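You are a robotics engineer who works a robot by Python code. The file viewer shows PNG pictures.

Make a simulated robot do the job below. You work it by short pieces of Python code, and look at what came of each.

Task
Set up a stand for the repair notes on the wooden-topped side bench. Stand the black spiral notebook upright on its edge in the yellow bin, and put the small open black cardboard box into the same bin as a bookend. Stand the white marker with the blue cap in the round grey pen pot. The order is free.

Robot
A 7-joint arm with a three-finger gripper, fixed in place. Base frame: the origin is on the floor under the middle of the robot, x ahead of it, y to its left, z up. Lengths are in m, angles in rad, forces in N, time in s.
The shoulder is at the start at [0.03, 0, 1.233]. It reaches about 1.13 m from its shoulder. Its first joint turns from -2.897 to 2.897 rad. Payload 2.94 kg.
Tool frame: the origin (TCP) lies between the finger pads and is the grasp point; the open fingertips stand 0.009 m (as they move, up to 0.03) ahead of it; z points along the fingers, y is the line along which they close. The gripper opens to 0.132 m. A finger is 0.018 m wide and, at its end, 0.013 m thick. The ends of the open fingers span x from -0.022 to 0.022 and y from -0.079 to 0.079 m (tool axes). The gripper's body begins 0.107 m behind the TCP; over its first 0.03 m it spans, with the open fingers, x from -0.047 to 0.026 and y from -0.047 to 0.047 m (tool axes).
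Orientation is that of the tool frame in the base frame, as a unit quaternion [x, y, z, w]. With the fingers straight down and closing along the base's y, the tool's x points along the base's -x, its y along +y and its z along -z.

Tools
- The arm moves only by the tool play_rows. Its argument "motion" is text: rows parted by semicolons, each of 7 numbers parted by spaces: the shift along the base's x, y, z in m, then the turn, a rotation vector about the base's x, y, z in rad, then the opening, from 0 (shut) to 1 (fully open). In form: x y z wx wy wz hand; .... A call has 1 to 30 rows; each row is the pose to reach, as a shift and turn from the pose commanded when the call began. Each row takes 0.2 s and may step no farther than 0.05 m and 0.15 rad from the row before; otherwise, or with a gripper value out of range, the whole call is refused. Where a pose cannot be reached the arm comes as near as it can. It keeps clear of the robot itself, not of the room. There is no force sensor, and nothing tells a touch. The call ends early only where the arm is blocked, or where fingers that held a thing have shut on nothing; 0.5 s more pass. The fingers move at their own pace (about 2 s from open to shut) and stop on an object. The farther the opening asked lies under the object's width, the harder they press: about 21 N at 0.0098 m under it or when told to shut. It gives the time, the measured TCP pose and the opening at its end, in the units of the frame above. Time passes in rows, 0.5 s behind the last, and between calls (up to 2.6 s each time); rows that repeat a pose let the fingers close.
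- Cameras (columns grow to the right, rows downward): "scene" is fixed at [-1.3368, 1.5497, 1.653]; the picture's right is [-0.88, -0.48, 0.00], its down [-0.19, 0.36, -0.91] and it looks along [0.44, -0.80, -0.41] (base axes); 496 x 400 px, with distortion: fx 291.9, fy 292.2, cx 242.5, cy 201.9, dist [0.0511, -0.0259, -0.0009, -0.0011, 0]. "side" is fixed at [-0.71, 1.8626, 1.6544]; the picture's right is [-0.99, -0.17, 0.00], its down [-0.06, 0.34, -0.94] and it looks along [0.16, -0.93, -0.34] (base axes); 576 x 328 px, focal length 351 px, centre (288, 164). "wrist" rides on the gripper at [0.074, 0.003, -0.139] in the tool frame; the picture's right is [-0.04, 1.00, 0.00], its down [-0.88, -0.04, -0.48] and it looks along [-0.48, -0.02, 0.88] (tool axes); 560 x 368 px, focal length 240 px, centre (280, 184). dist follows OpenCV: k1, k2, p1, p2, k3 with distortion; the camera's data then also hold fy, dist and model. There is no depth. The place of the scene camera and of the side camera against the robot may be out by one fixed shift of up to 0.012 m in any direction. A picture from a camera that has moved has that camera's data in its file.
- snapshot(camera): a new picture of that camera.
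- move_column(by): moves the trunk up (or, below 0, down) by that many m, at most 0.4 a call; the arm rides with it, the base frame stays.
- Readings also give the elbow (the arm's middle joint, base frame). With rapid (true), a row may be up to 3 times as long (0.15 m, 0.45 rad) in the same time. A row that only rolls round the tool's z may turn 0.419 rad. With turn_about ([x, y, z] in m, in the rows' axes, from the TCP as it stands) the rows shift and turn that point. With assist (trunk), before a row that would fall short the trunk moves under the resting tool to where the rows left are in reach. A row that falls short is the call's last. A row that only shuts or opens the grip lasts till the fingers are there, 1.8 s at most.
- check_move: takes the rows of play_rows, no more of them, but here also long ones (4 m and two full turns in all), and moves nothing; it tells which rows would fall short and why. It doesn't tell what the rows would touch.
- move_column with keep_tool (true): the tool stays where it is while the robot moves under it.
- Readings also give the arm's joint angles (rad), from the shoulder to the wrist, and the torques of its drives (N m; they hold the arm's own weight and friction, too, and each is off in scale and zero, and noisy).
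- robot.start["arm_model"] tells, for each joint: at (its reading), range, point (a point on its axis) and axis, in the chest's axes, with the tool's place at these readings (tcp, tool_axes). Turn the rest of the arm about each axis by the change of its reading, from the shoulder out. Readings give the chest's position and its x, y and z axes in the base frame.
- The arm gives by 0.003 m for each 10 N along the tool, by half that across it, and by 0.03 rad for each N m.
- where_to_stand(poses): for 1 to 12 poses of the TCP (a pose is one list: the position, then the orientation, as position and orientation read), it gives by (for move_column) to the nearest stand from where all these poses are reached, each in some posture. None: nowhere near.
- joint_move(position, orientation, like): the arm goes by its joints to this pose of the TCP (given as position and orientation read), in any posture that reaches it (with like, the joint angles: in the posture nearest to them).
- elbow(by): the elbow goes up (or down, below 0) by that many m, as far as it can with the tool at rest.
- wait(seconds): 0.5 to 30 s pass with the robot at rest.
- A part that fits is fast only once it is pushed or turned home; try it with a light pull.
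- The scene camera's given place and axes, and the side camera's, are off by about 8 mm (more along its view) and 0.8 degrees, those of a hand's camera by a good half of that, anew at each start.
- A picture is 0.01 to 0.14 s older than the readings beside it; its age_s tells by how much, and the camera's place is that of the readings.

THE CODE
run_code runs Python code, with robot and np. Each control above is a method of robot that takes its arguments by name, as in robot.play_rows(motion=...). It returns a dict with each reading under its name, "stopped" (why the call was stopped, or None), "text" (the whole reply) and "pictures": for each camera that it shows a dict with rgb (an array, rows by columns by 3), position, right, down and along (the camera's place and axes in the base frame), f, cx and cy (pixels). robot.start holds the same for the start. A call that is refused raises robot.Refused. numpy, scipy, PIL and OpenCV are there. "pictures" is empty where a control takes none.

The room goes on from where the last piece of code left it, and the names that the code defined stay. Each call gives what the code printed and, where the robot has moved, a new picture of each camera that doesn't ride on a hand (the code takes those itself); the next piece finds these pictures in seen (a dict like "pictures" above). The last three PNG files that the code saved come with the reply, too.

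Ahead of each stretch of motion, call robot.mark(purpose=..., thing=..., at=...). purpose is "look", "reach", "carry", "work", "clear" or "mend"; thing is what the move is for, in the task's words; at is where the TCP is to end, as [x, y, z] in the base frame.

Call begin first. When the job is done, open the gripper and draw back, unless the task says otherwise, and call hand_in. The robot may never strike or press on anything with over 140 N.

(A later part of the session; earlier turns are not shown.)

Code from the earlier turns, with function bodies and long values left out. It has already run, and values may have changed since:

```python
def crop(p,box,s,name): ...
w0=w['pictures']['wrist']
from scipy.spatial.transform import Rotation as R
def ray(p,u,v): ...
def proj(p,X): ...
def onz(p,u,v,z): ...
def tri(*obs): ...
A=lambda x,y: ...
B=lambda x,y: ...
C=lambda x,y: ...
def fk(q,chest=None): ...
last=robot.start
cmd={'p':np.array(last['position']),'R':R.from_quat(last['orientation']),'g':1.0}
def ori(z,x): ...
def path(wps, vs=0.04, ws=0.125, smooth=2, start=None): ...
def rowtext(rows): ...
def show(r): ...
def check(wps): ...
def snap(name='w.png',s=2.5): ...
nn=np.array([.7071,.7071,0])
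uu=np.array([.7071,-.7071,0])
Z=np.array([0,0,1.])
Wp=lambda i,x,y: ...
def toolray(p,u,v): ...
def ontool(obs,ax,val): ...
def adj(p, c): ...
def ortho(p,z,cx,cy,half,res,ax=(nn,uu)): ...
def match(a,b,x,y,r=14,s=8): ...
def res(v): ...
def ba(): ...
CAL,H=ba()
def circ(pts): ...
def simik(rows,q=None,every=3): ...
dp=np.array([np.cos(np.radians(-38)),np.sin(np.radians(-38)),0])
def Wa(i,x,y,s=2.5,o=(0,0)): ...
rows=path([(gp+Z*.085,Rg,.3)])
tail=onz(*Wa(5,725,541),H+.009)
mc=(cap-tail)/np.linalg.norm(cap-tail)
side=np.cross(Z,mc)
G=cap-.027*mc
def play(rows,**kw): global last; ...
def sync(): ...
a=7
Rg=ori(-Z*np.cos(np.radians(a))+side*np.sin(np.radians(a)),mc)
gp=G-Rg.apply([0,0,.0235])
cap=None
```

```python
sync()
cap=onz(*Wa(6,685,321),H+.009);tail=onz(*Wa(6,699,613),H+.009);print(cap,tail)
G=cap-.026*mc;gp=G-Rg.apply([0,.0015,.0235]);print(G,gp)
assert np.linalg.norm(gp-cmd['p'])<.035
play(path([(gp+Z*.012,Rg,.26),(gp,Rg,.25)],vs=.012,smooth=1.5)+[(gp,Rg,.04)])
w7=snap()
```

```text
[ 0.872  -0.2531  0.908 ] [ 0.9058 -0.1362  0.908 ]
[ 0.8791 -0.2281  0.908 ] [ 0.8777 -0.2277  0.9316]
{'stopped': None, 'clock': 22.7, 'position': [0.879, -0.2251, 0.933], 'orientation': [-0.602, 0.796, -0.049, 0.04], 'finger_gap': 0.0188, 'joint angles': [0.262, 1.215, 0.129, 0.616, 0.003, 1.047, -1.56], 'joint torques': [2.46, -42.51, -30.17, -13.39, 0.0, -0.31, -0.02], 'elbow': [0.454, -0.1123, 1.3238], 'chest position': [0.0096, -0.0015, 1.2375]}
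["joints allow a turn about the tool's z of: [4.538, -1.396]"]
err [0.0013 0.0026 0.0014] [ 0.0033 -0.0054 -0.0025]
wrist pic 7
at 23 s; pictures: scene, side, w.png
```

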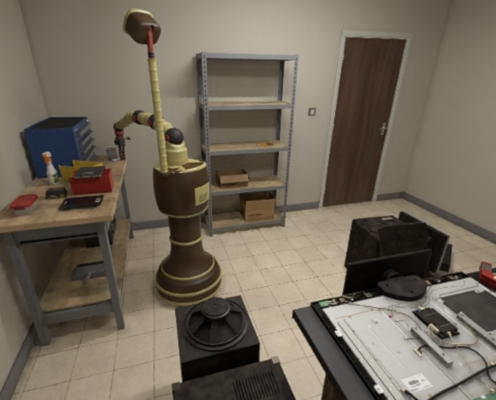

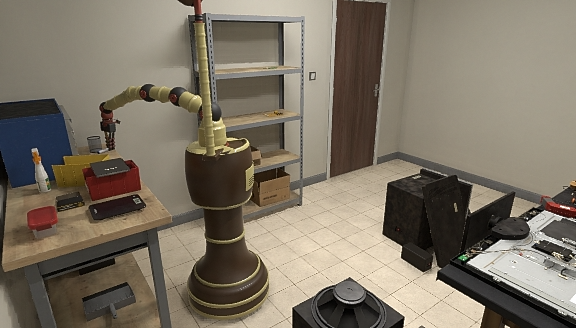

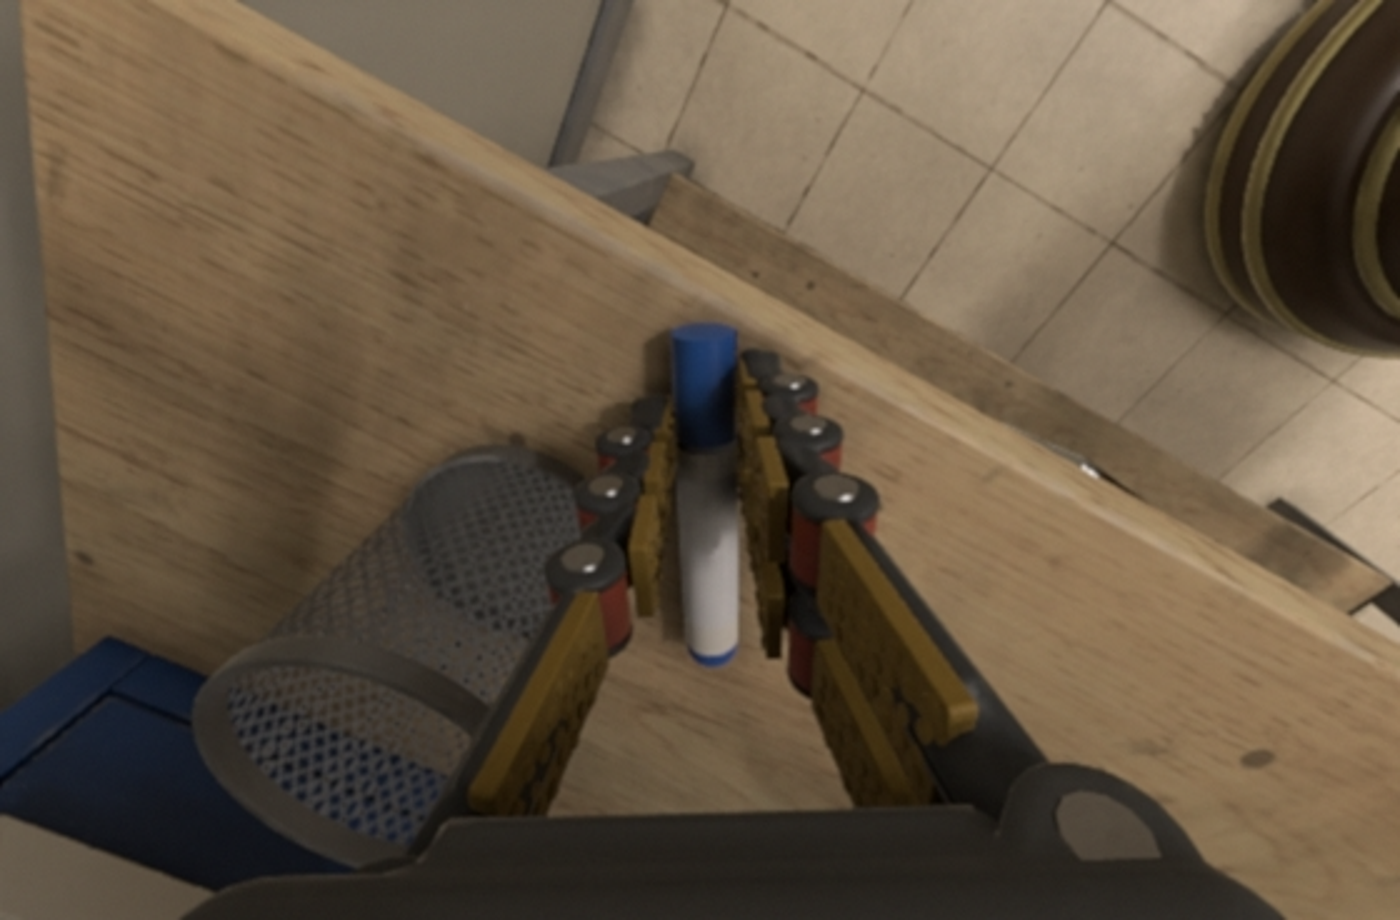

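```python
t7=onz(*Wa(7,712,653),H+.009);TT=w7['tR'].inv().apply(t7-w7['tp']);print('tail in tool',TT)
POT=np.array([.964,-.1945,0]);al=np.radians(7)
Rp=ori(dp*np.cos(al)-Z*np.sin(al),Z)
sl=lambda a,b,f:R.from_rotvec(f*(b*a.inv()).as_rotvec())*a
above=POT+Z*1.012-Rp.apply(TT)
wps=[(gp+Z*.04-.008*side,Rg,.04),(gp+Z*.12-.015*side,sl(Rg,Rp,.2),.04),(above+Z*.02,Rp,.04),(above,Rp,.04)]
rows=path(wps)
for p,r,g in rows[::2]:
    t=p+r.apply(TT);print(t,'%.3f'%np.linalg.norm((t-POT)[:2]))
simik(rows)
txt=robot.check_move(motion=rowtext(rows))['text'];print(txt)
if txt.startswith('every row'):
    robot.mark(purpose='mend',thing='white marker with the blue cap',at=above.tolist())
    play(rows);w8=snap()
    crop(robot.snapshot(camera='side')['pictures']['side'],(50,90,170,190),9,'a.png')
```

```text
tail in tool [-0.0949  0.0029  0.0252]
[ 0.9015 -0.1358  0.9165] 0.086
[ 0.8893 -0.1351  0.9636] 0.095
[ 0.8794 -0.1393  0.9961] 0.101
[ 0.8861 -0.1438  0.9997] 0.093
[ 0.8979 -0.1511  1.    ] 0.079
[ 0.9121 -0.1612  1.0034] 0.062
[ 0.929  -0.1731  1.0104] 0.041
[ 0.9484 -0.1856  1.0214] 0.018
[ 0.9631 -0.194   1.0189] 0.001
0 [ 0.26  1.23  0.11  0.59 -0.    1.08 -1.56] e0.000 wrist [ 0.844 -0.218  1.208] elb [ 0.46 -0.11  1.32]
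3 [ 0.21  0.96  0.21  0.81 -0.21  0.94 -1.53] e0.000 wrist [ 0.817 -0.169  1.282] elb [ 0.43 -0.09  1.41]
6 [ 0.13  0.82  0.31  0.93 -0.61  0.77 -1.38] e0.000 wrist [ 0.796 -0.098  1.291] elb [ 0.42 -0.05  1.45]
9 [ 0.06  0.75  0.43  0.96 -1.12  0.69 -1.12] e0.000 wrist [ 0.779 -0.045  1.26 ] elb [ 0.41 -0.02  1.45]
12 [ 0.02  0.7   0.59  0.92 -1.65  0.71 -0.86] e0.000 wrist [ 0.761 -0.018  1.217] elb [ 0.41 -0.01  1.43]
15 [ 0.02  0.69  0.73  0.85 -2.12  0.8  -0.69] e0.000 wrist [ 0.747 -0.017  1.167] elb [ 0.41 -0.01  1.4 ]
17 [ 0.03  0.72  0.75  0.82 -2.21  0.83 -0.65] e0.000 wrist [ 0.745 -0.02   1.142] elb [ 0.41 -0.01  1.39]
every row is in reach
{'stopped': None, 'clock': 27.6, 'position': [0.9542, -0.18, 1.1119], 'orientation': [0.71, -0.242, 0.626, 0.214], 'finger_gap': 0.0188, 'joint angles': [0.026, 0.698, 0.761, 0.838, -2.22, 0.824, -0.641], 'joint torques': [2.65, -38.36, -29.87, -13.27, -1.29, 2.08, -0.07], 'elbow': [0.3994, -0.0086, 1.3916], 'chest position': [0.0087, -0.0006, 1.2365]}
["joints allow a turn about the tool's z of: [4.014, -2.443]"]
err [-0.001   0.0039  0.0026] [0.0012 0.003  0.0054]
wrist pic 8
at 28 s; pictures: scene, side, w.png, a.png
```

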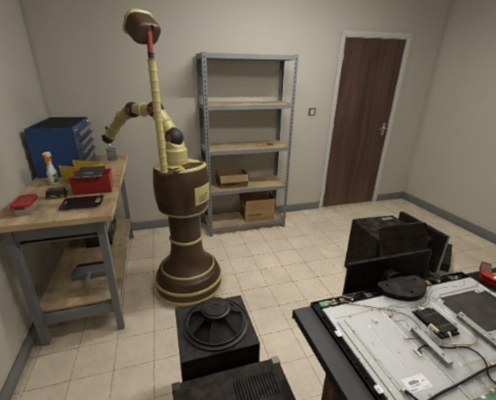

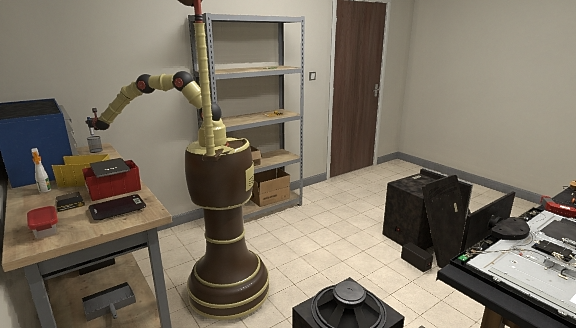

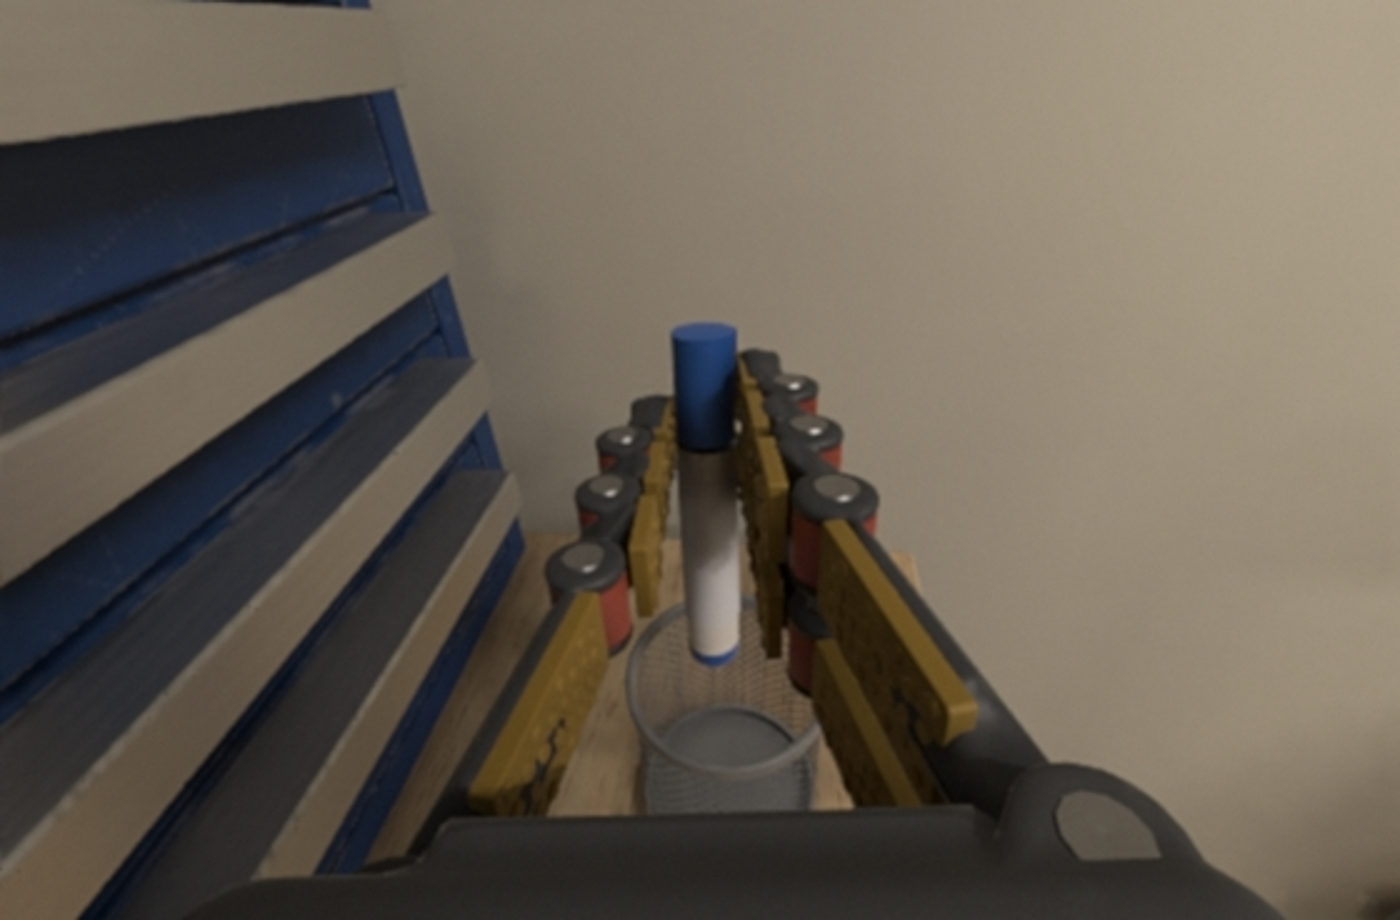

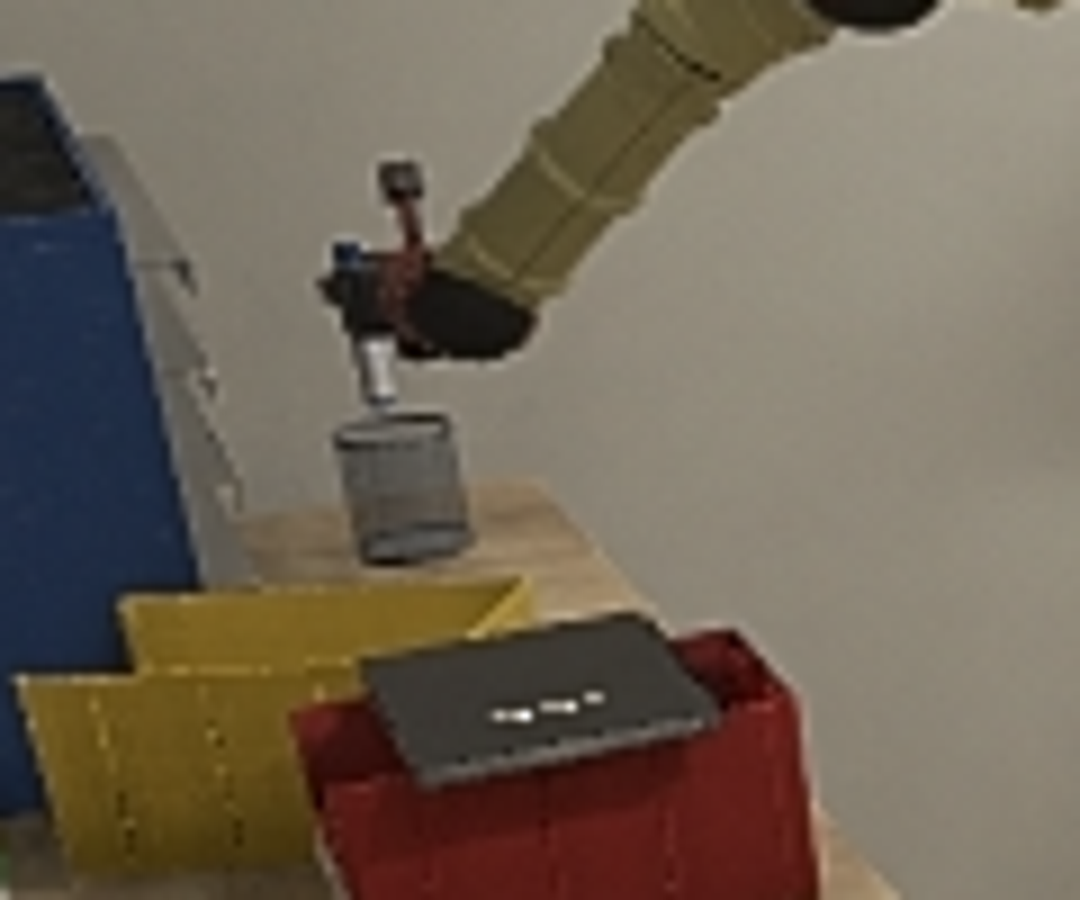

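```python
sync()
c,e=circ([onz(*Wa(8,x,y),H+.094) for x,y in [(630,680),(645,730),(685,763),(728,772),(775,762),(812,735),(645,635),(678,608),(748,600)]]);print(c,e)
tn=cmd['p']+cmd['R'].apply(TT);print(tn)
POT=np.array([c[0],c[1],0]);assert np.linalg.norm((tn-POT)[:2])<.012
p1=POT+Z*1.0-Rp.apply(TT);p2=POT+Z*.968-Rp.apply(TT)
play(path([(p1,Rp,.04),(p2,Rp,.04)],vs=.011))
w9=snap()
crop(robot.snapshot(camera='side')['pictures']['side'],(50,90,170,190),9,'a.png')
```

```text
[ 0.9642 -0.197   0.0397] 0.0005795185005268433
[ 0.9628 -0.1904  1.0146]
{'stopped': None, 'clock': 29.3, 'position': [0.9564, -0.1871, 1.0636], 'orientation': [0.707, -0.247, 0.627, 0.215], 'finger_gap': 0.0188, 'joint angles': [0.033, 0.789, 0.763, 0.784, -2.246, 0.852, -0.592], 'joint torques': [2.87, -39.28, -29.8, -12.91, -1.28, 2.04, 0.02], 'elbow': [0.4136, -0.0126, 1.3619], 'chest position': [0.009, -0.0005, 1.2365]}
["joints allow a turn about the tool's z of: [3.84, -2.443]"]
err [ 0.001  -0.0007 -0.0017] [ 0.0043 -0.0038 -0.0039]
wrist pic 9
at 29 s; pictures: scene, side, w.png, a.png
```

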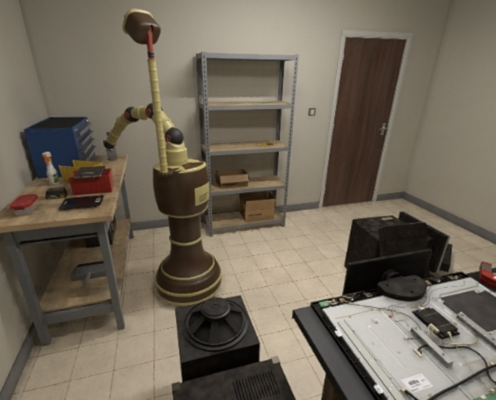

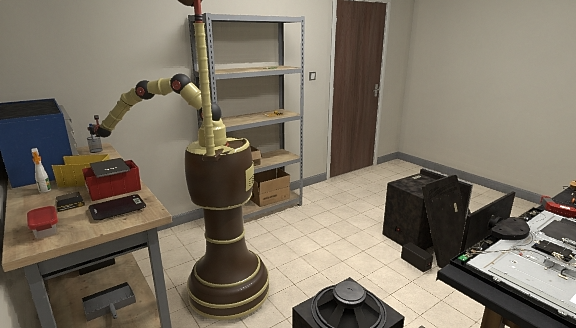

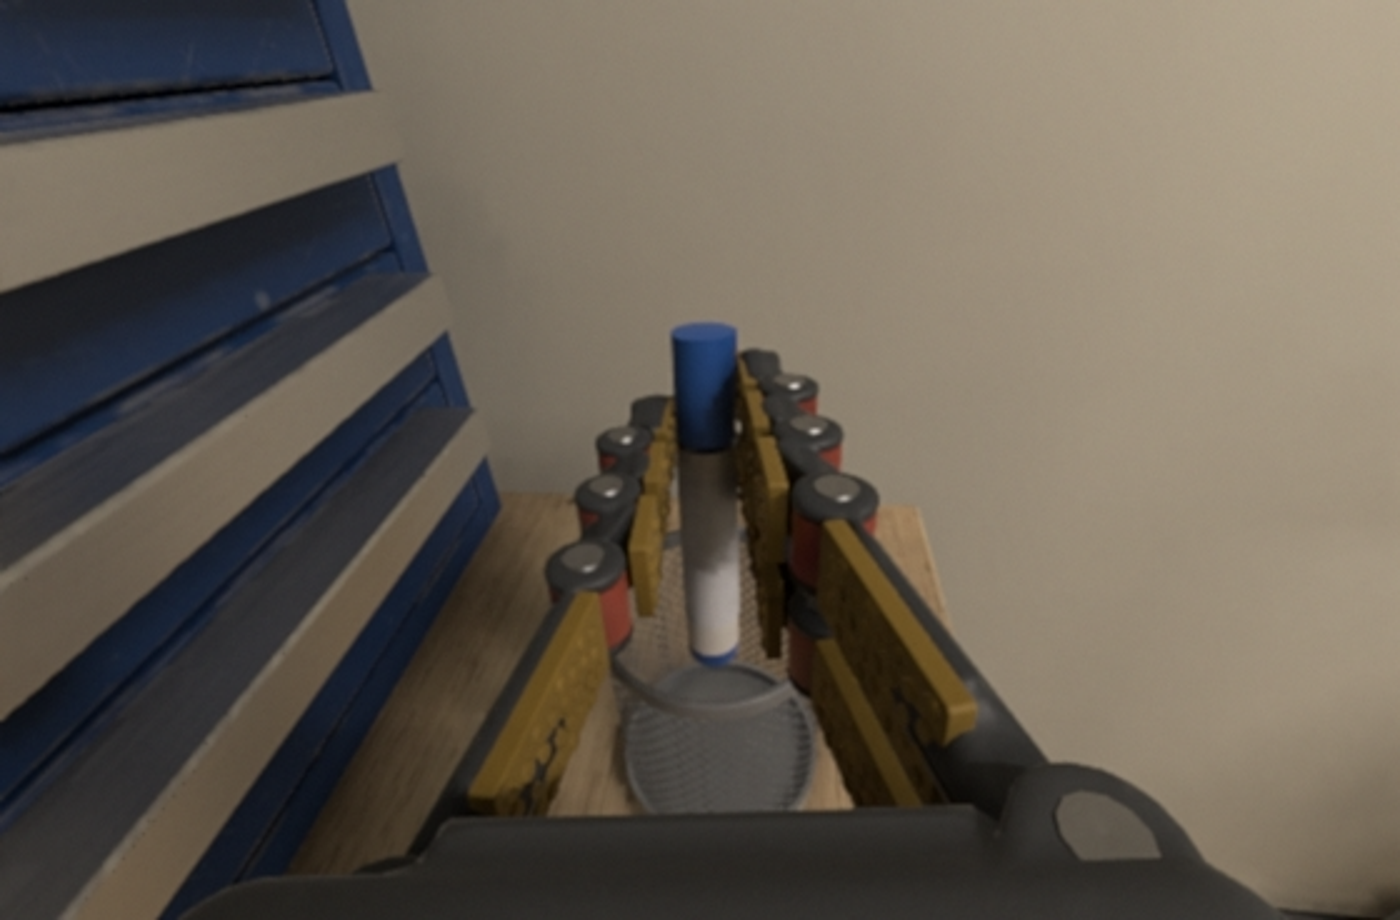

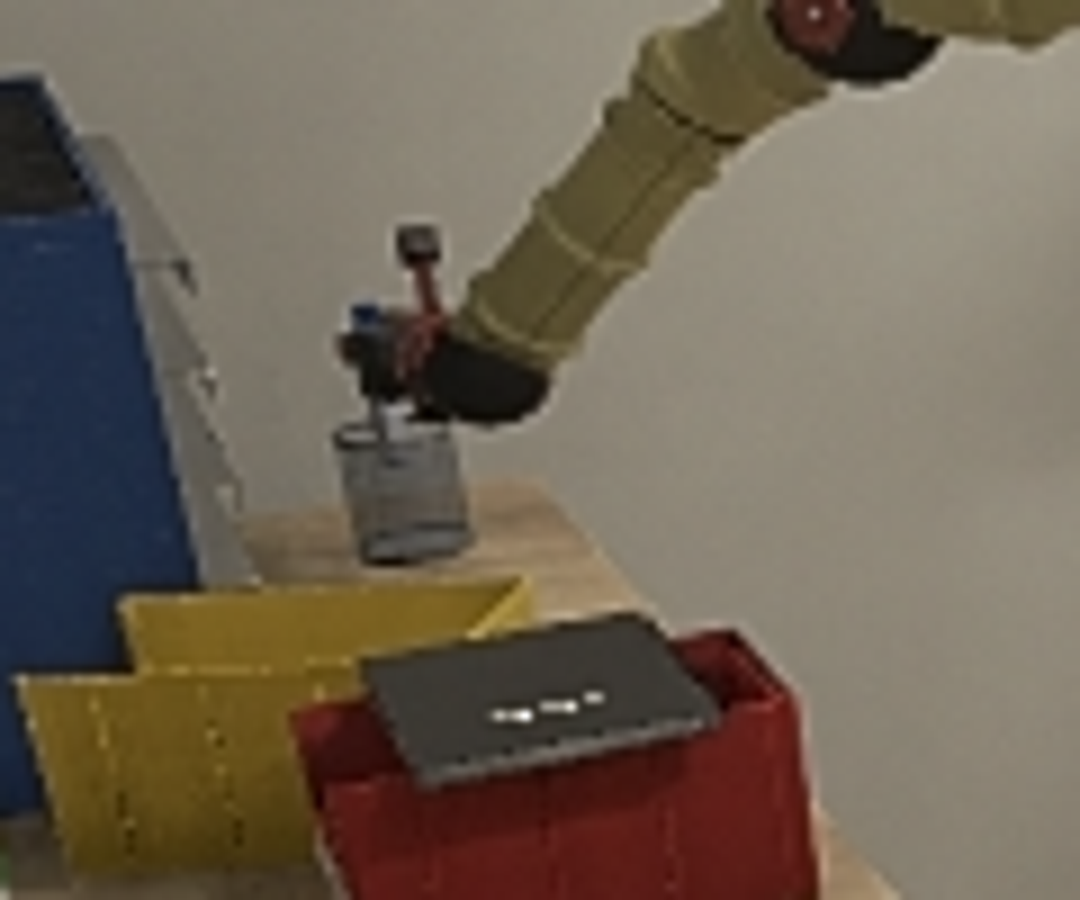

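```python
p3=POT-.008*dp+Z*.927-Rp.apply(TT)
robot.mark(purpose='carry',thing='white marker with the blue cap',at=p3.tolist())
play(path([(p3,Rp,.04)],vs=.012))
w10=snap()
```

```text
{'stopped': None, 'clock': 30.8, 'position': [0.9499, -0.1819, 1.0232], 'orientation': [0.707, -0.247, 0.627, 0.216], 'finger_gap': 0.0188, 'joint angles': [0.026, 0.85, 0.775, 0.756, -2.269, 0.885, -0.552], 'joint torques': [1.66, -38.78, -29.38, -12.9, -1.15, 2.2, -0.09], 'elbow': [0.4181, -0.0109, 1.3312], 'chest position': [0.0088, -0.0006, 1.2365]}
["joints allow a turn about the tool's z of: [3.84, -2.443]"]
err [ 0.0008 -0.0004 -0.0011] [ 0.0028 -0.0034 -0.0052]
wrist pic 10
at 31 s; pictures: scene, side, w.png
```

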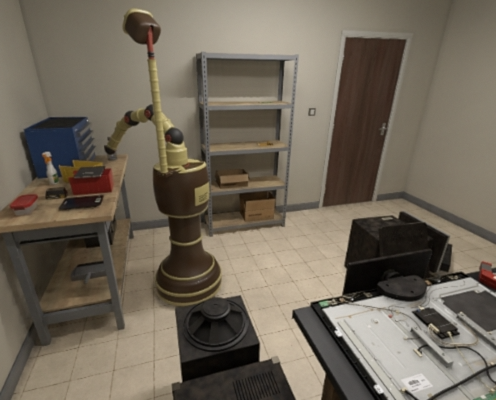

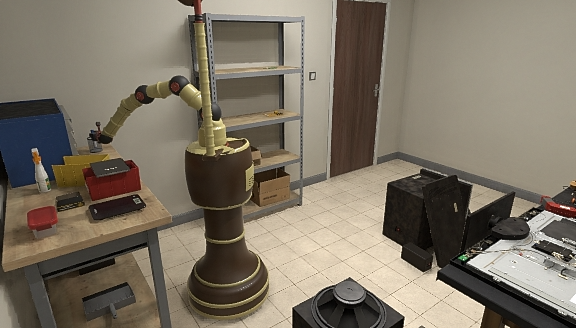

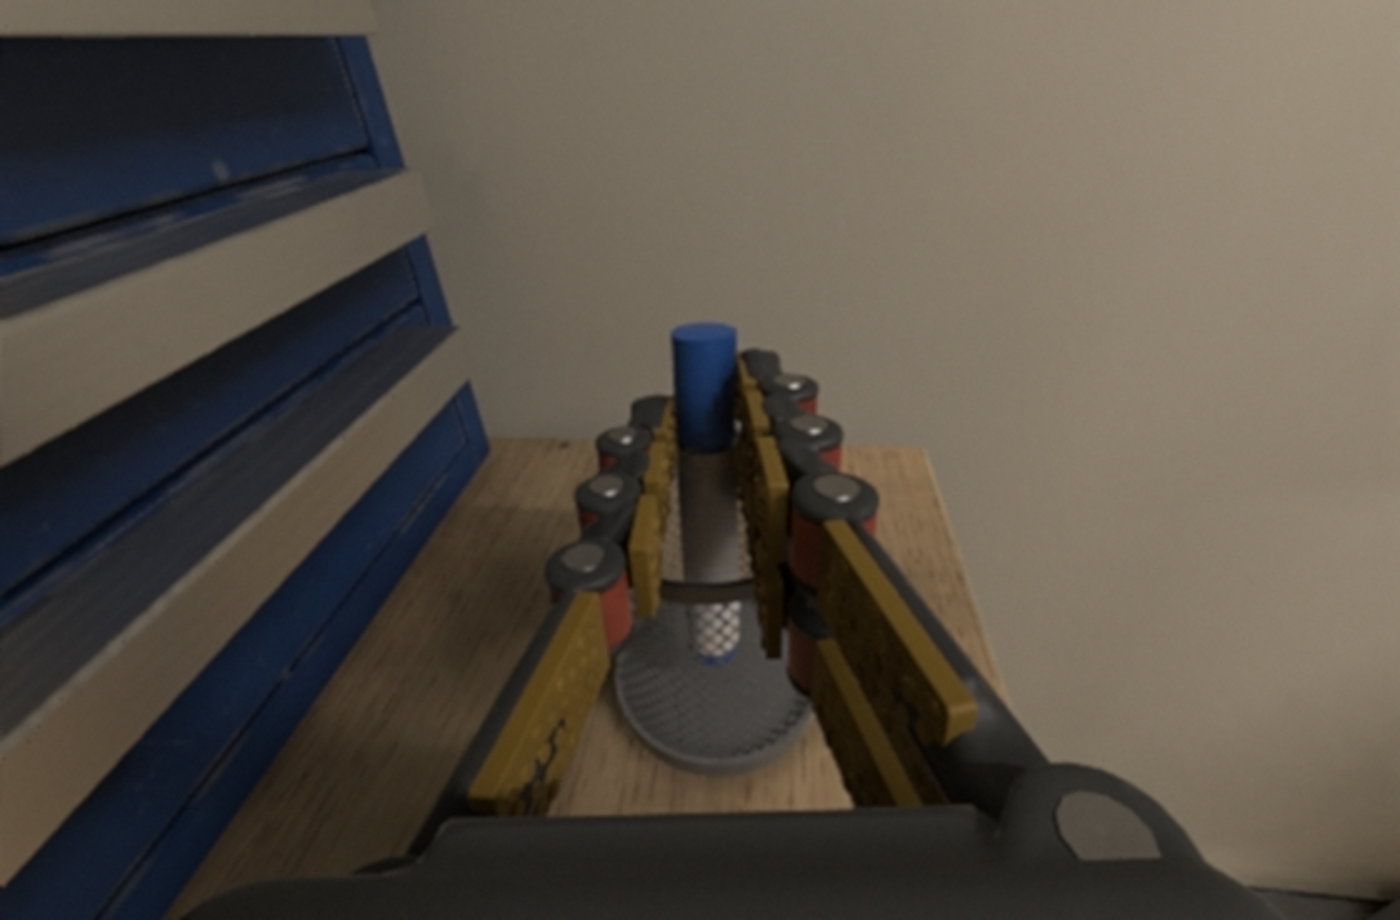

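```python
back=p3-.07*dp+Z*.07
robot.mark(purpose='clear',thing='white marker with the blue cap',at=back.tolist())
play([(p3,Rp,.33)]+path([(p3+Z*.03-.012*dp,Rp,.33),(back,Rp,.33)],vs=.025,start=(p3,Rp,.33)))
w11=snap()
crop(robot.snapshot(camera='side')['pictures']['side'],(40,125,160,235),9,'a.png')
```

```text
{'stopped': None, 'clock': 33.6, 'position': [0.8951, -0.1378, 1.0927], 'orientation': [0.708, -0.246, 0.626, 0.215], 'finger_gap': 0.0438, 'joint angles': [-0.038, 0.56, 0.881, 0.981, -2.225, 0.942, -0.546], 'joint torques': [2.24, -33.62, -28.33, -12.11, -1.13, 2.09, -0.07], 'elbow': [0.3744, 0.0125, 1.4149], 'chest position': [0.0075, 0.0005, 1.237]}
["joints allow a turn about the tool's z of: [3.84, -2.443]"]
err [ 0.0012  0.0006 -0.0016] [ 0.0039 -0.0007 -0.0025]
wrist pic 11
at 34 s; pictures: scene, side, w.png, a.png
```

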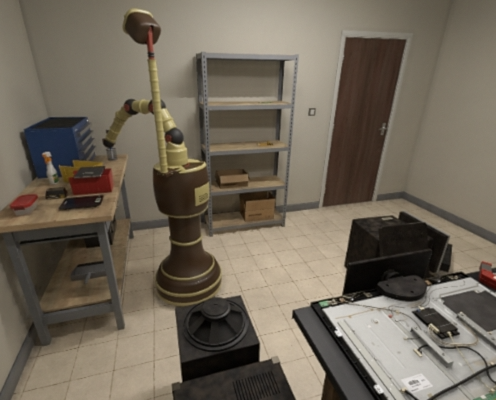

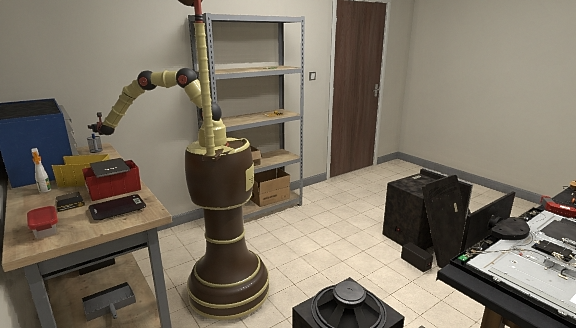

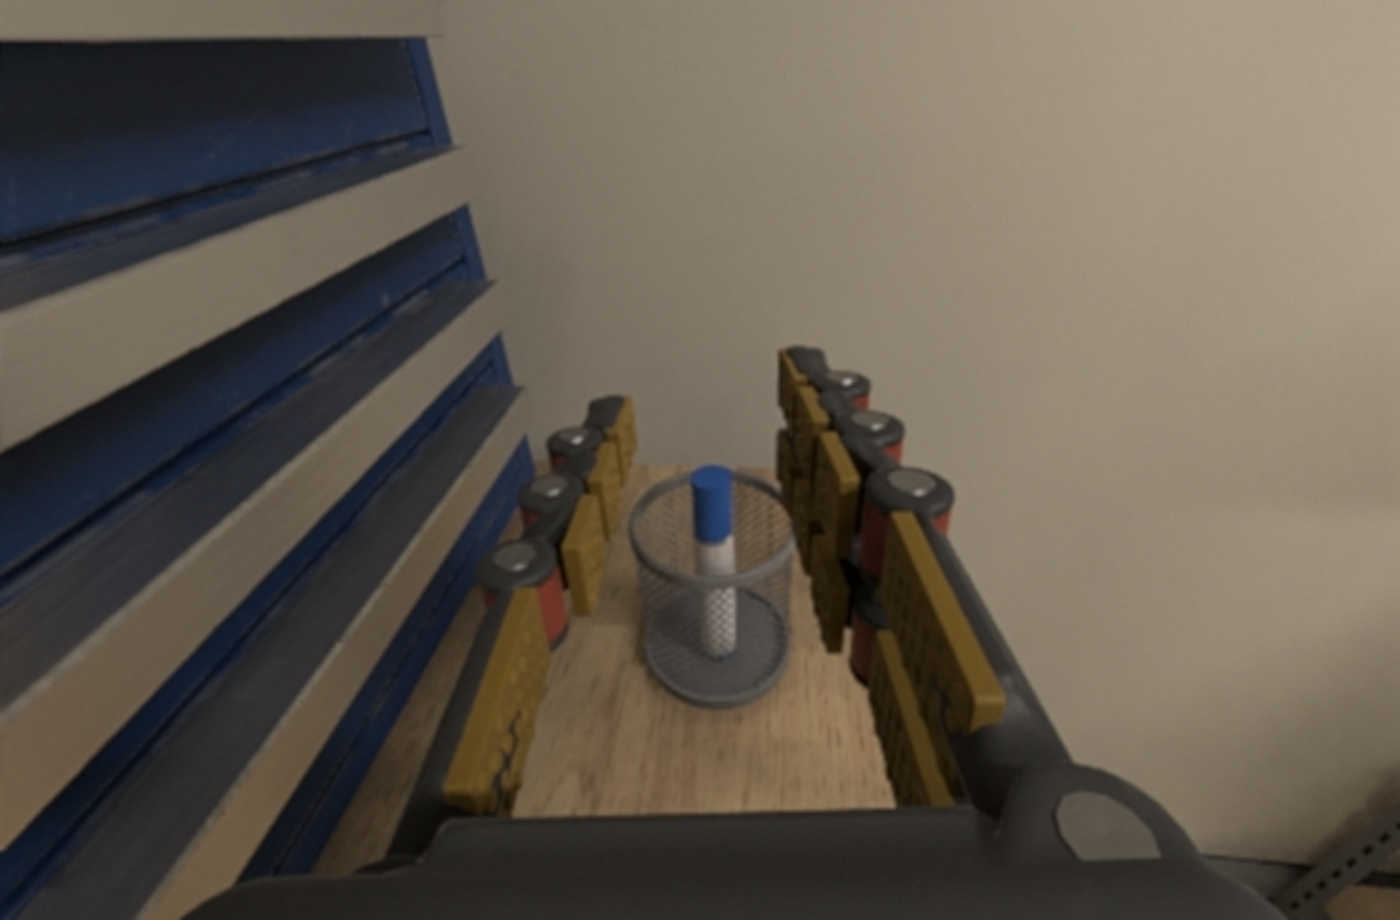

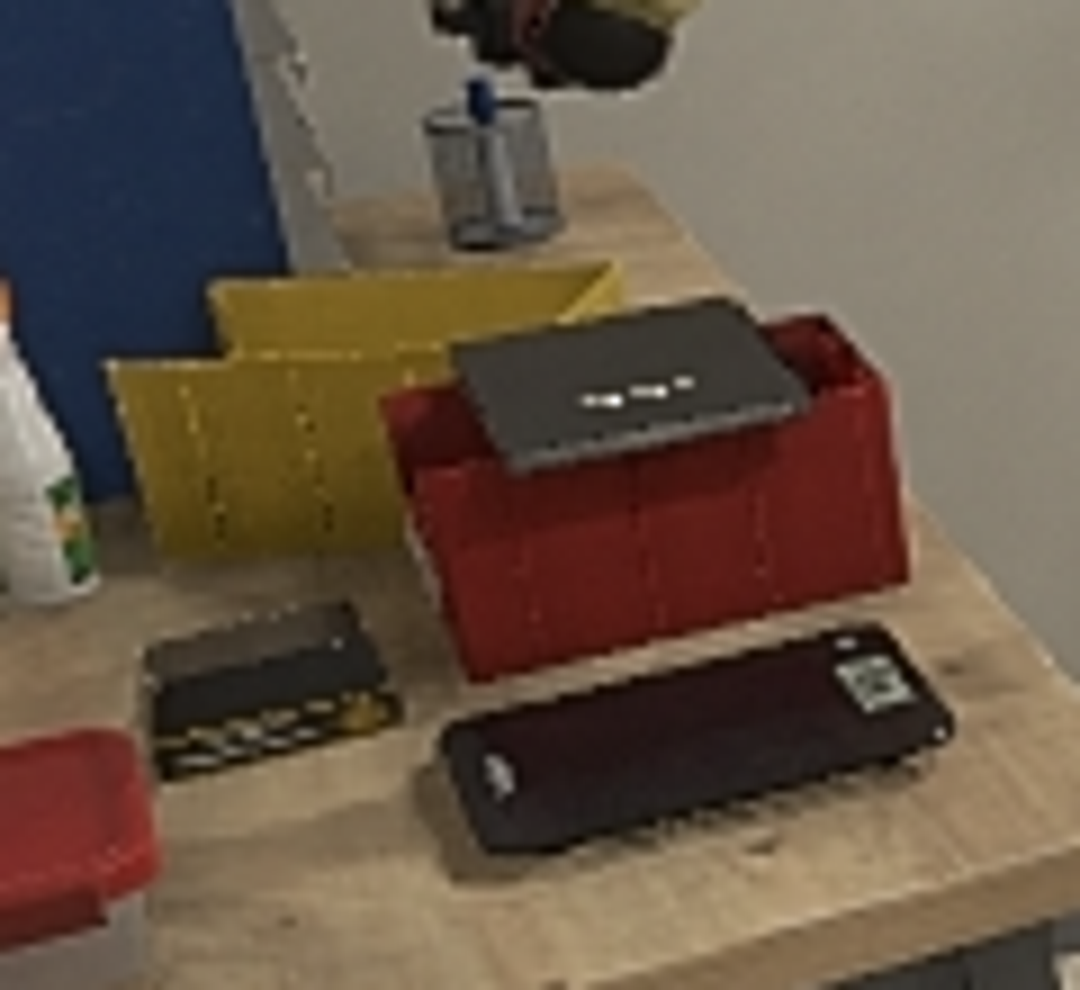

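```python
Rd=ori(-Z,-nn)
rows=path([((.70,.05,1.15),sl(Rp,Rd,.55),.33),((.565,.26,1.17),Rd,.33)])
simik(rows)
txt=robot.check_move(motion=rowtext(rows))['text'];print(txt)
assert txt.startswith('every row')
robot.mark(purpose='reach',thing='small open black cardboard box',at=[.535,.575,.935])
play(rows);w12=snap()
```

```text
0 [-0.05  0.56  0.87  0.98 -2.18  0.94 -0.56] e0.000 wrist [0.682 0.035 1.133] elb [0.38 0.02 1.42]
3 [-0.18  0.45  0.82  1.09 -1.71  0.96 -0.63] e0.000 wrist [0.666 0.114 1.199] elb [0.35 0.06 1.46]
6 [-0.27  0.37  0.74  1.16 -1.25  1.03 -0.68] e0.000 wrist [0.653 0.176 1.274] elb [0.32 0.08 1.51]
9 [-0.33  0.3   0.68  1.19 -0.85  1.11 -0.67] e0.000 wrist [0.638 0.211 1.345] elb [0.29 0.09 1.54]
12 [-0.38  0.25  0.64  1.2  -0.51  1.17 -0.58] e0.000 wrist [0.621 0.24  1.396] elb [0.27 0.1  1.56]
15 [-0.42  0.17  0.64  1.24 -0.2   1.15 -0.43] e0.000 wrist [0.593 0.255 1.428] elb [0.24 0.1  1.58]
18 [-0.45  0.1   0.66  1.29  0.    1.09 -0.33] e0.000 wrist [0.565 0.26  1.438] elb [0.22 0.09 1.59]
every row is in reach
{'stopped': None, 'clock': 38.0, 'position': [0.5659, 0.2598, 1.1694], 'orientation': [-0.382, 0.924, -0.002, -0.002], 'finger_gap': 0.0438, 'joint angles': [-0.45, 0.105, 0.637, 1.316, -0.002, 1.082, -0.332], 'joint torques': [2.75, -24.5, -25.93, -12.36, 0.0, -0.04, -0.04], 'elbow': [0.2138, 0.0891, 1.5987], 'chest position': [0.0049, 0.0021, 1.2377]}
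["joints allow a turn about the tool's z of: [3.316, -2.618]"]
err [ 0.0009 -0.0002 -0.0006] [-0.0052  0.0022 -0.0014]
wrist pic 12
at 38 s; pictures: scene, side, w.png
```

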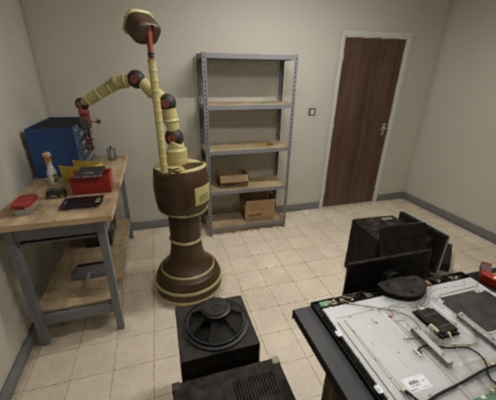

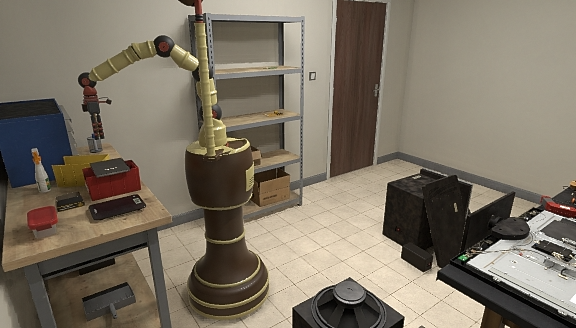

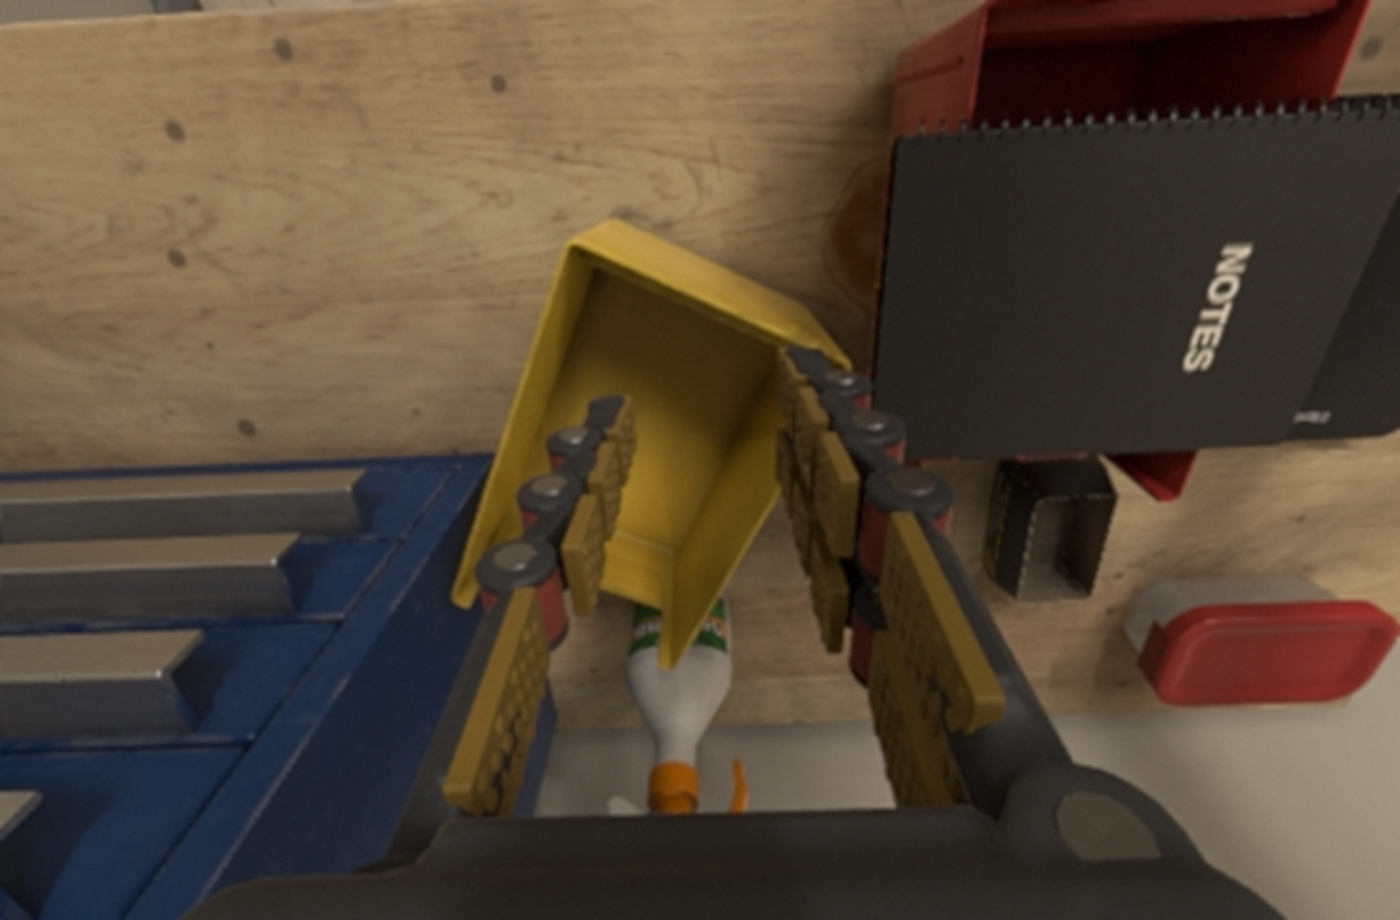

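```python
print('ytop A',tri(Wa(12,570,240),Wa(0,1372,312)))
print('ytop B',tri(Wa(12,455,597),Wa(0,1343,560)))
print('ybot A',tri(Wa(12,614,219),Wa(1,1287,503),Wa(0,1237,280)))
for z in (1.015,1.02,1.025):
    Y=[onz(*Wa(12,x,y),z) for x,y in [(570,240),(455,597),(664,668),(850,363)]];print(z,Y,[round(np.linalg.norm(Y[i]-Y[i-1]),4) for i in range(4)])
print('floor',[onz(*Wa(12,x,y),H+.003) for x,y in [(675,552),(735,432),(612,535)]])
for z in (1.025,1.035):
    N=[onz(*Wa(12,x,y),z) for x,y in [(897,141),(873,400),(905,459),(1285,443),(1400,195),(1400,110)]];print(z,np.array([[q@uu,q@nn] for q in N]))
crop(w12,(170,75,350,280),6,'a.png');crop(w12,(380,165,490,255),10,'b.png');crop(w0,(470,80,560,250),6,'c.png')
```

```text
ytop A (array([0.5781, 0.1916, 1.0174]), array([0.0003, 0.0003]))
ytop B (array([0.7862, 0.263 , 1.0228]), array([0.0032, 0.0032]))
ybot A (array([0.579 , 0.1969, 0.8998]), array([0.0016, 0.0011, 0.0021]))
1.015 [array([0.579 , 0.1914, 1.015 ]), array([0.7984, 0.2652, 1.015 ]), array([0.7567, 0.402 , 1.015 ]), array([0.5308, 0.3318, 1.015 ])] [np.float64(0.1484), np.float64(0.2315), np.float64(0.143), np.float64(0.2366)]
1.02 [array([0.5778, 0.1918, 1.02  ]), array([0.7935, 0.2643, 1.02  ]), array([0.7525, 0.3987, 1.02  ]), array([0.5304, 0.3297, 1.02  ])] [np.float64(0.1458), np.float64(0.2275), np.float64(0.1406), np.float64(0.2325)]
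1.025 [array([0.5766, 0.1921, 1.025 ]), array([0.7885, 0.2633, 1.025 ]), array([0.7482, 0.3954, 1.025 ]), array([0.53  , 0.3276, 1.025 ])] [np.float64(0.1433), np.float64(0.2236), np.float64(0.1381), np.float64(0.2285)]
floor [array([0.7451, 0.396 , 0.902 ]), array([0.6323, 0.3564, 0.902 ]), array([0.767 , 0.3467, 0.902 ])]
1.025 [[ 0.1305  0.5109]
 [ 0.1302  0.6265]
 [ 0.1102  0.6611]
 [-0.0878  0.6605]
 [-0.0886  0.5412]
 [-0.0728  0.5088]]
1.035 [[ 0.1334  0.5107]
 [ 0.133   0.6223]
 [ 0.1138  0.6557]
 [-0.0772  0.6551]
 [-0.078   0.54  ]
 [-0.0627  0.5088]]
at 38 s; pictures: a.png, b.png, c.png
```

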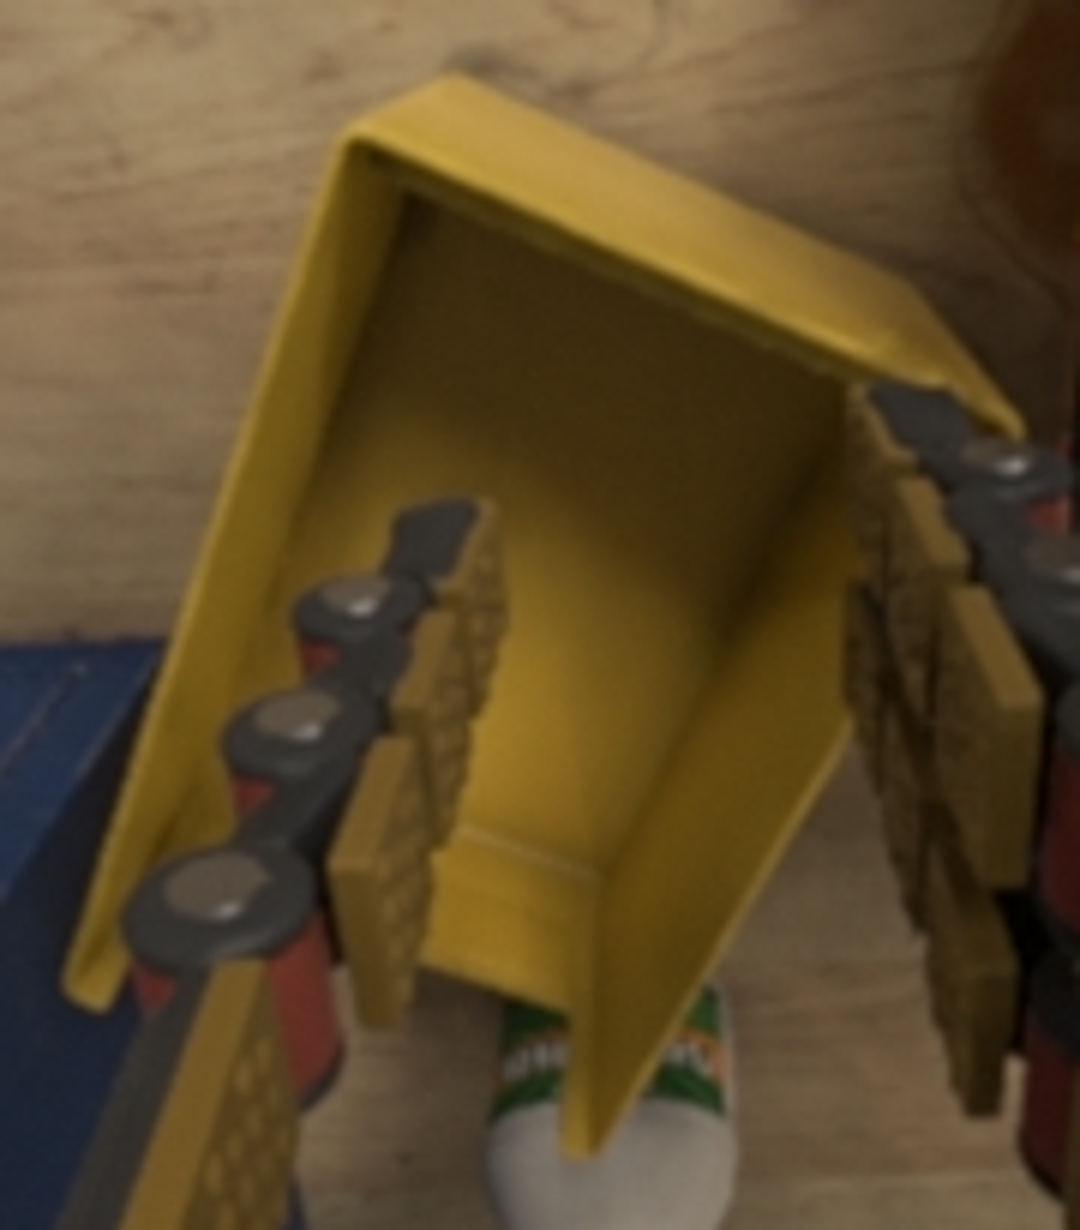

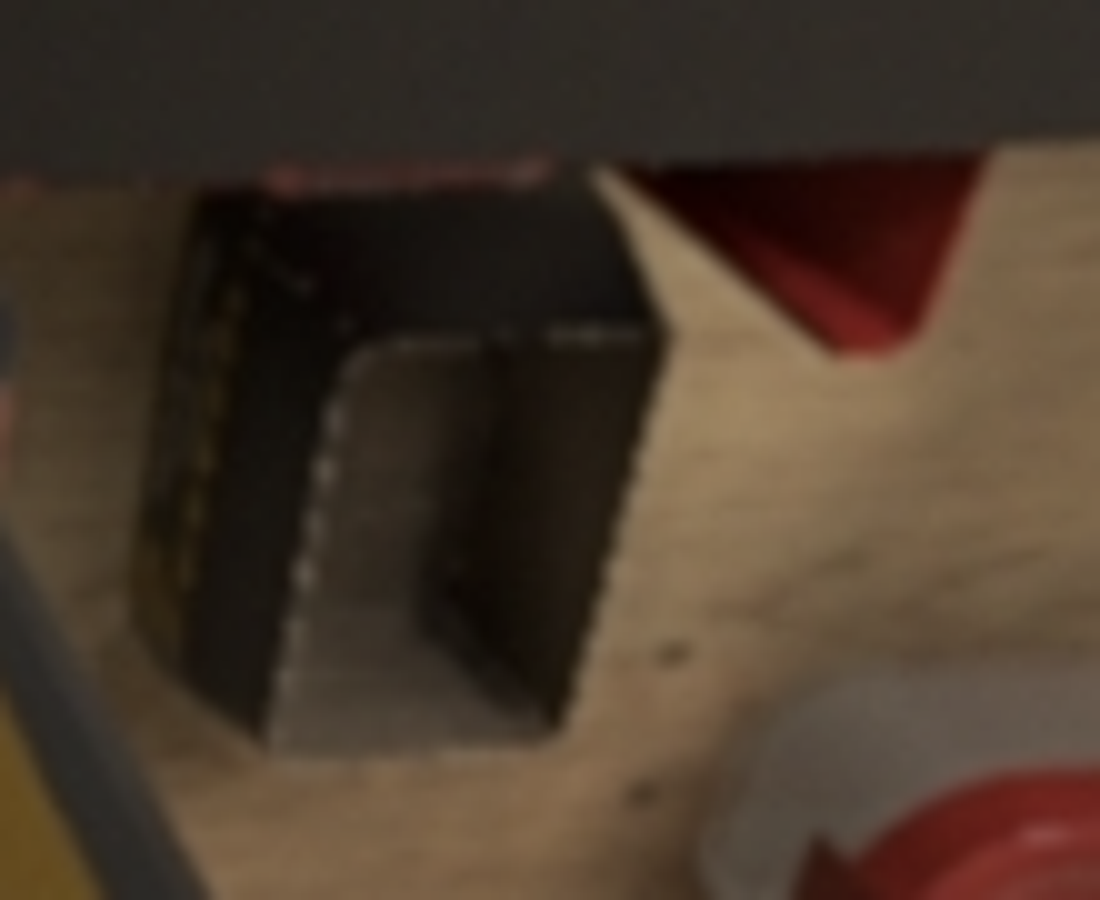

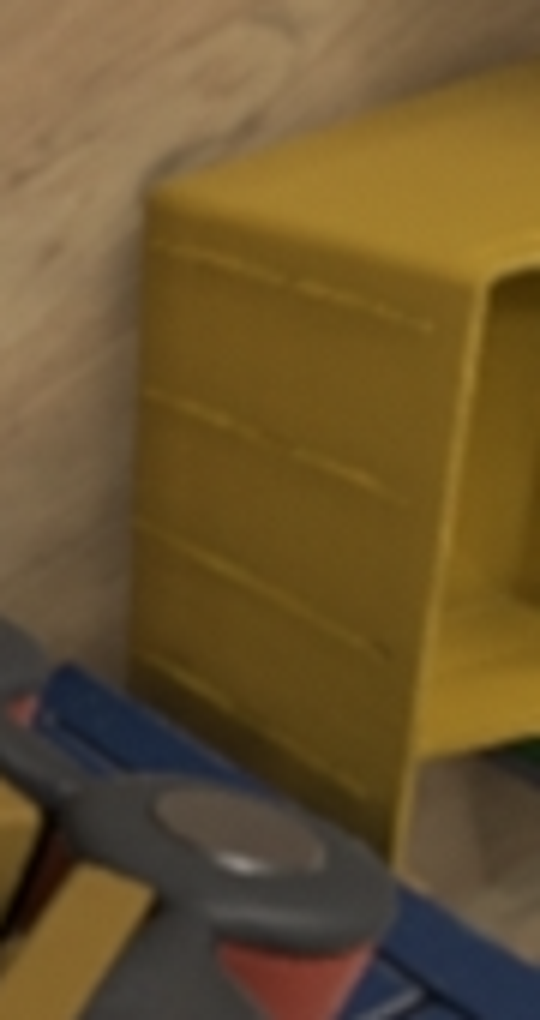

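```python
bt=[(350,345),(668,328),(560,738),(268,755)]
for z in (.95,.955,.96,.965):
    Q=np.array([onz(*Wa(12,x,y,10,(380,165)),z) for x,y in bt]);print(z,np.c_[Q@uu,Q@nn].round(4).tolist(),Q.mean(0))
q=onz(*Wa(12,135,630,10,(380,165)),H);print(q@uu,q@nn)
print('bottle',tri(Wa(12,674,780),B(225,425)))
UN=lambda u,n,z:u*uu+n*nn+z*Z
Rn=ori(uu,-nn)
print(robot.where_to_stand(poses=[[*UN(-.01,.80,.95),*Rd.as_quat()],[*UN(-.085,.585,1.025),*Rn.as_quat()],[*UN(-.14,.585,1.025),*Rn.as_quat()],[.64,.35,1.27,*Rd.as_quat()]])['text'])
check([(UN(-.01,.79,1.08),Rd,.7),(UN(-.01,.80,.95),Rd,.7),(UN(-.01,.80,1.1),Rd,.7),((.66,.3,1.1),Rd,.7),(UN(-.14,.585,1.1),Rn,.4),(UN(-.14,.585,1.025),Rn,.4),(UN(-.085,.585,1.025),Rn,.4),((.64,.35,1.27),Rd,0)])
```

```text
0.95 [[-0.0126, 0.7373], [-0.067, 0.7363], [-0.0719, 0.828], [-0.0169, 0.8298]] [0.5238 0.5833 0.95  ]
0.955 [[-0.0095, 0.7341], [-0.0631, 0.7331], [-0.0679, 0.8235], [-0.0137, 0.8253]] [0.5236 0.5781 0.955 ]
0.96 [[-0.0063, 0.7309], [-0.0592, 0.7299], [-0.0639, 0.8191], [-0.0105, 0.8208]] [0.5234 0.5729 0.96  ]
0.965 [[-0.0032, 0.7277], [-0.0553, 0.7267], [-0.06, 0.8146], [-0.0073, 0.8163]] [0.5232 0.5676 0.965 ]
-0.014241886433147104 0.8396142057762381
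bottle (array([0.7922, 0.443 , 1.0671]), array([0.0068, 0.0068]))
by: None
would fall short: row 5, 6 (row 5: the arm would meet the robot's body; short by 0.015 m and 0.052 rad; another posture of the arm reaches the last pose; with assist the robot looks for a place from which the rows are in reach)
at 38 s; pictures: scene, side
```

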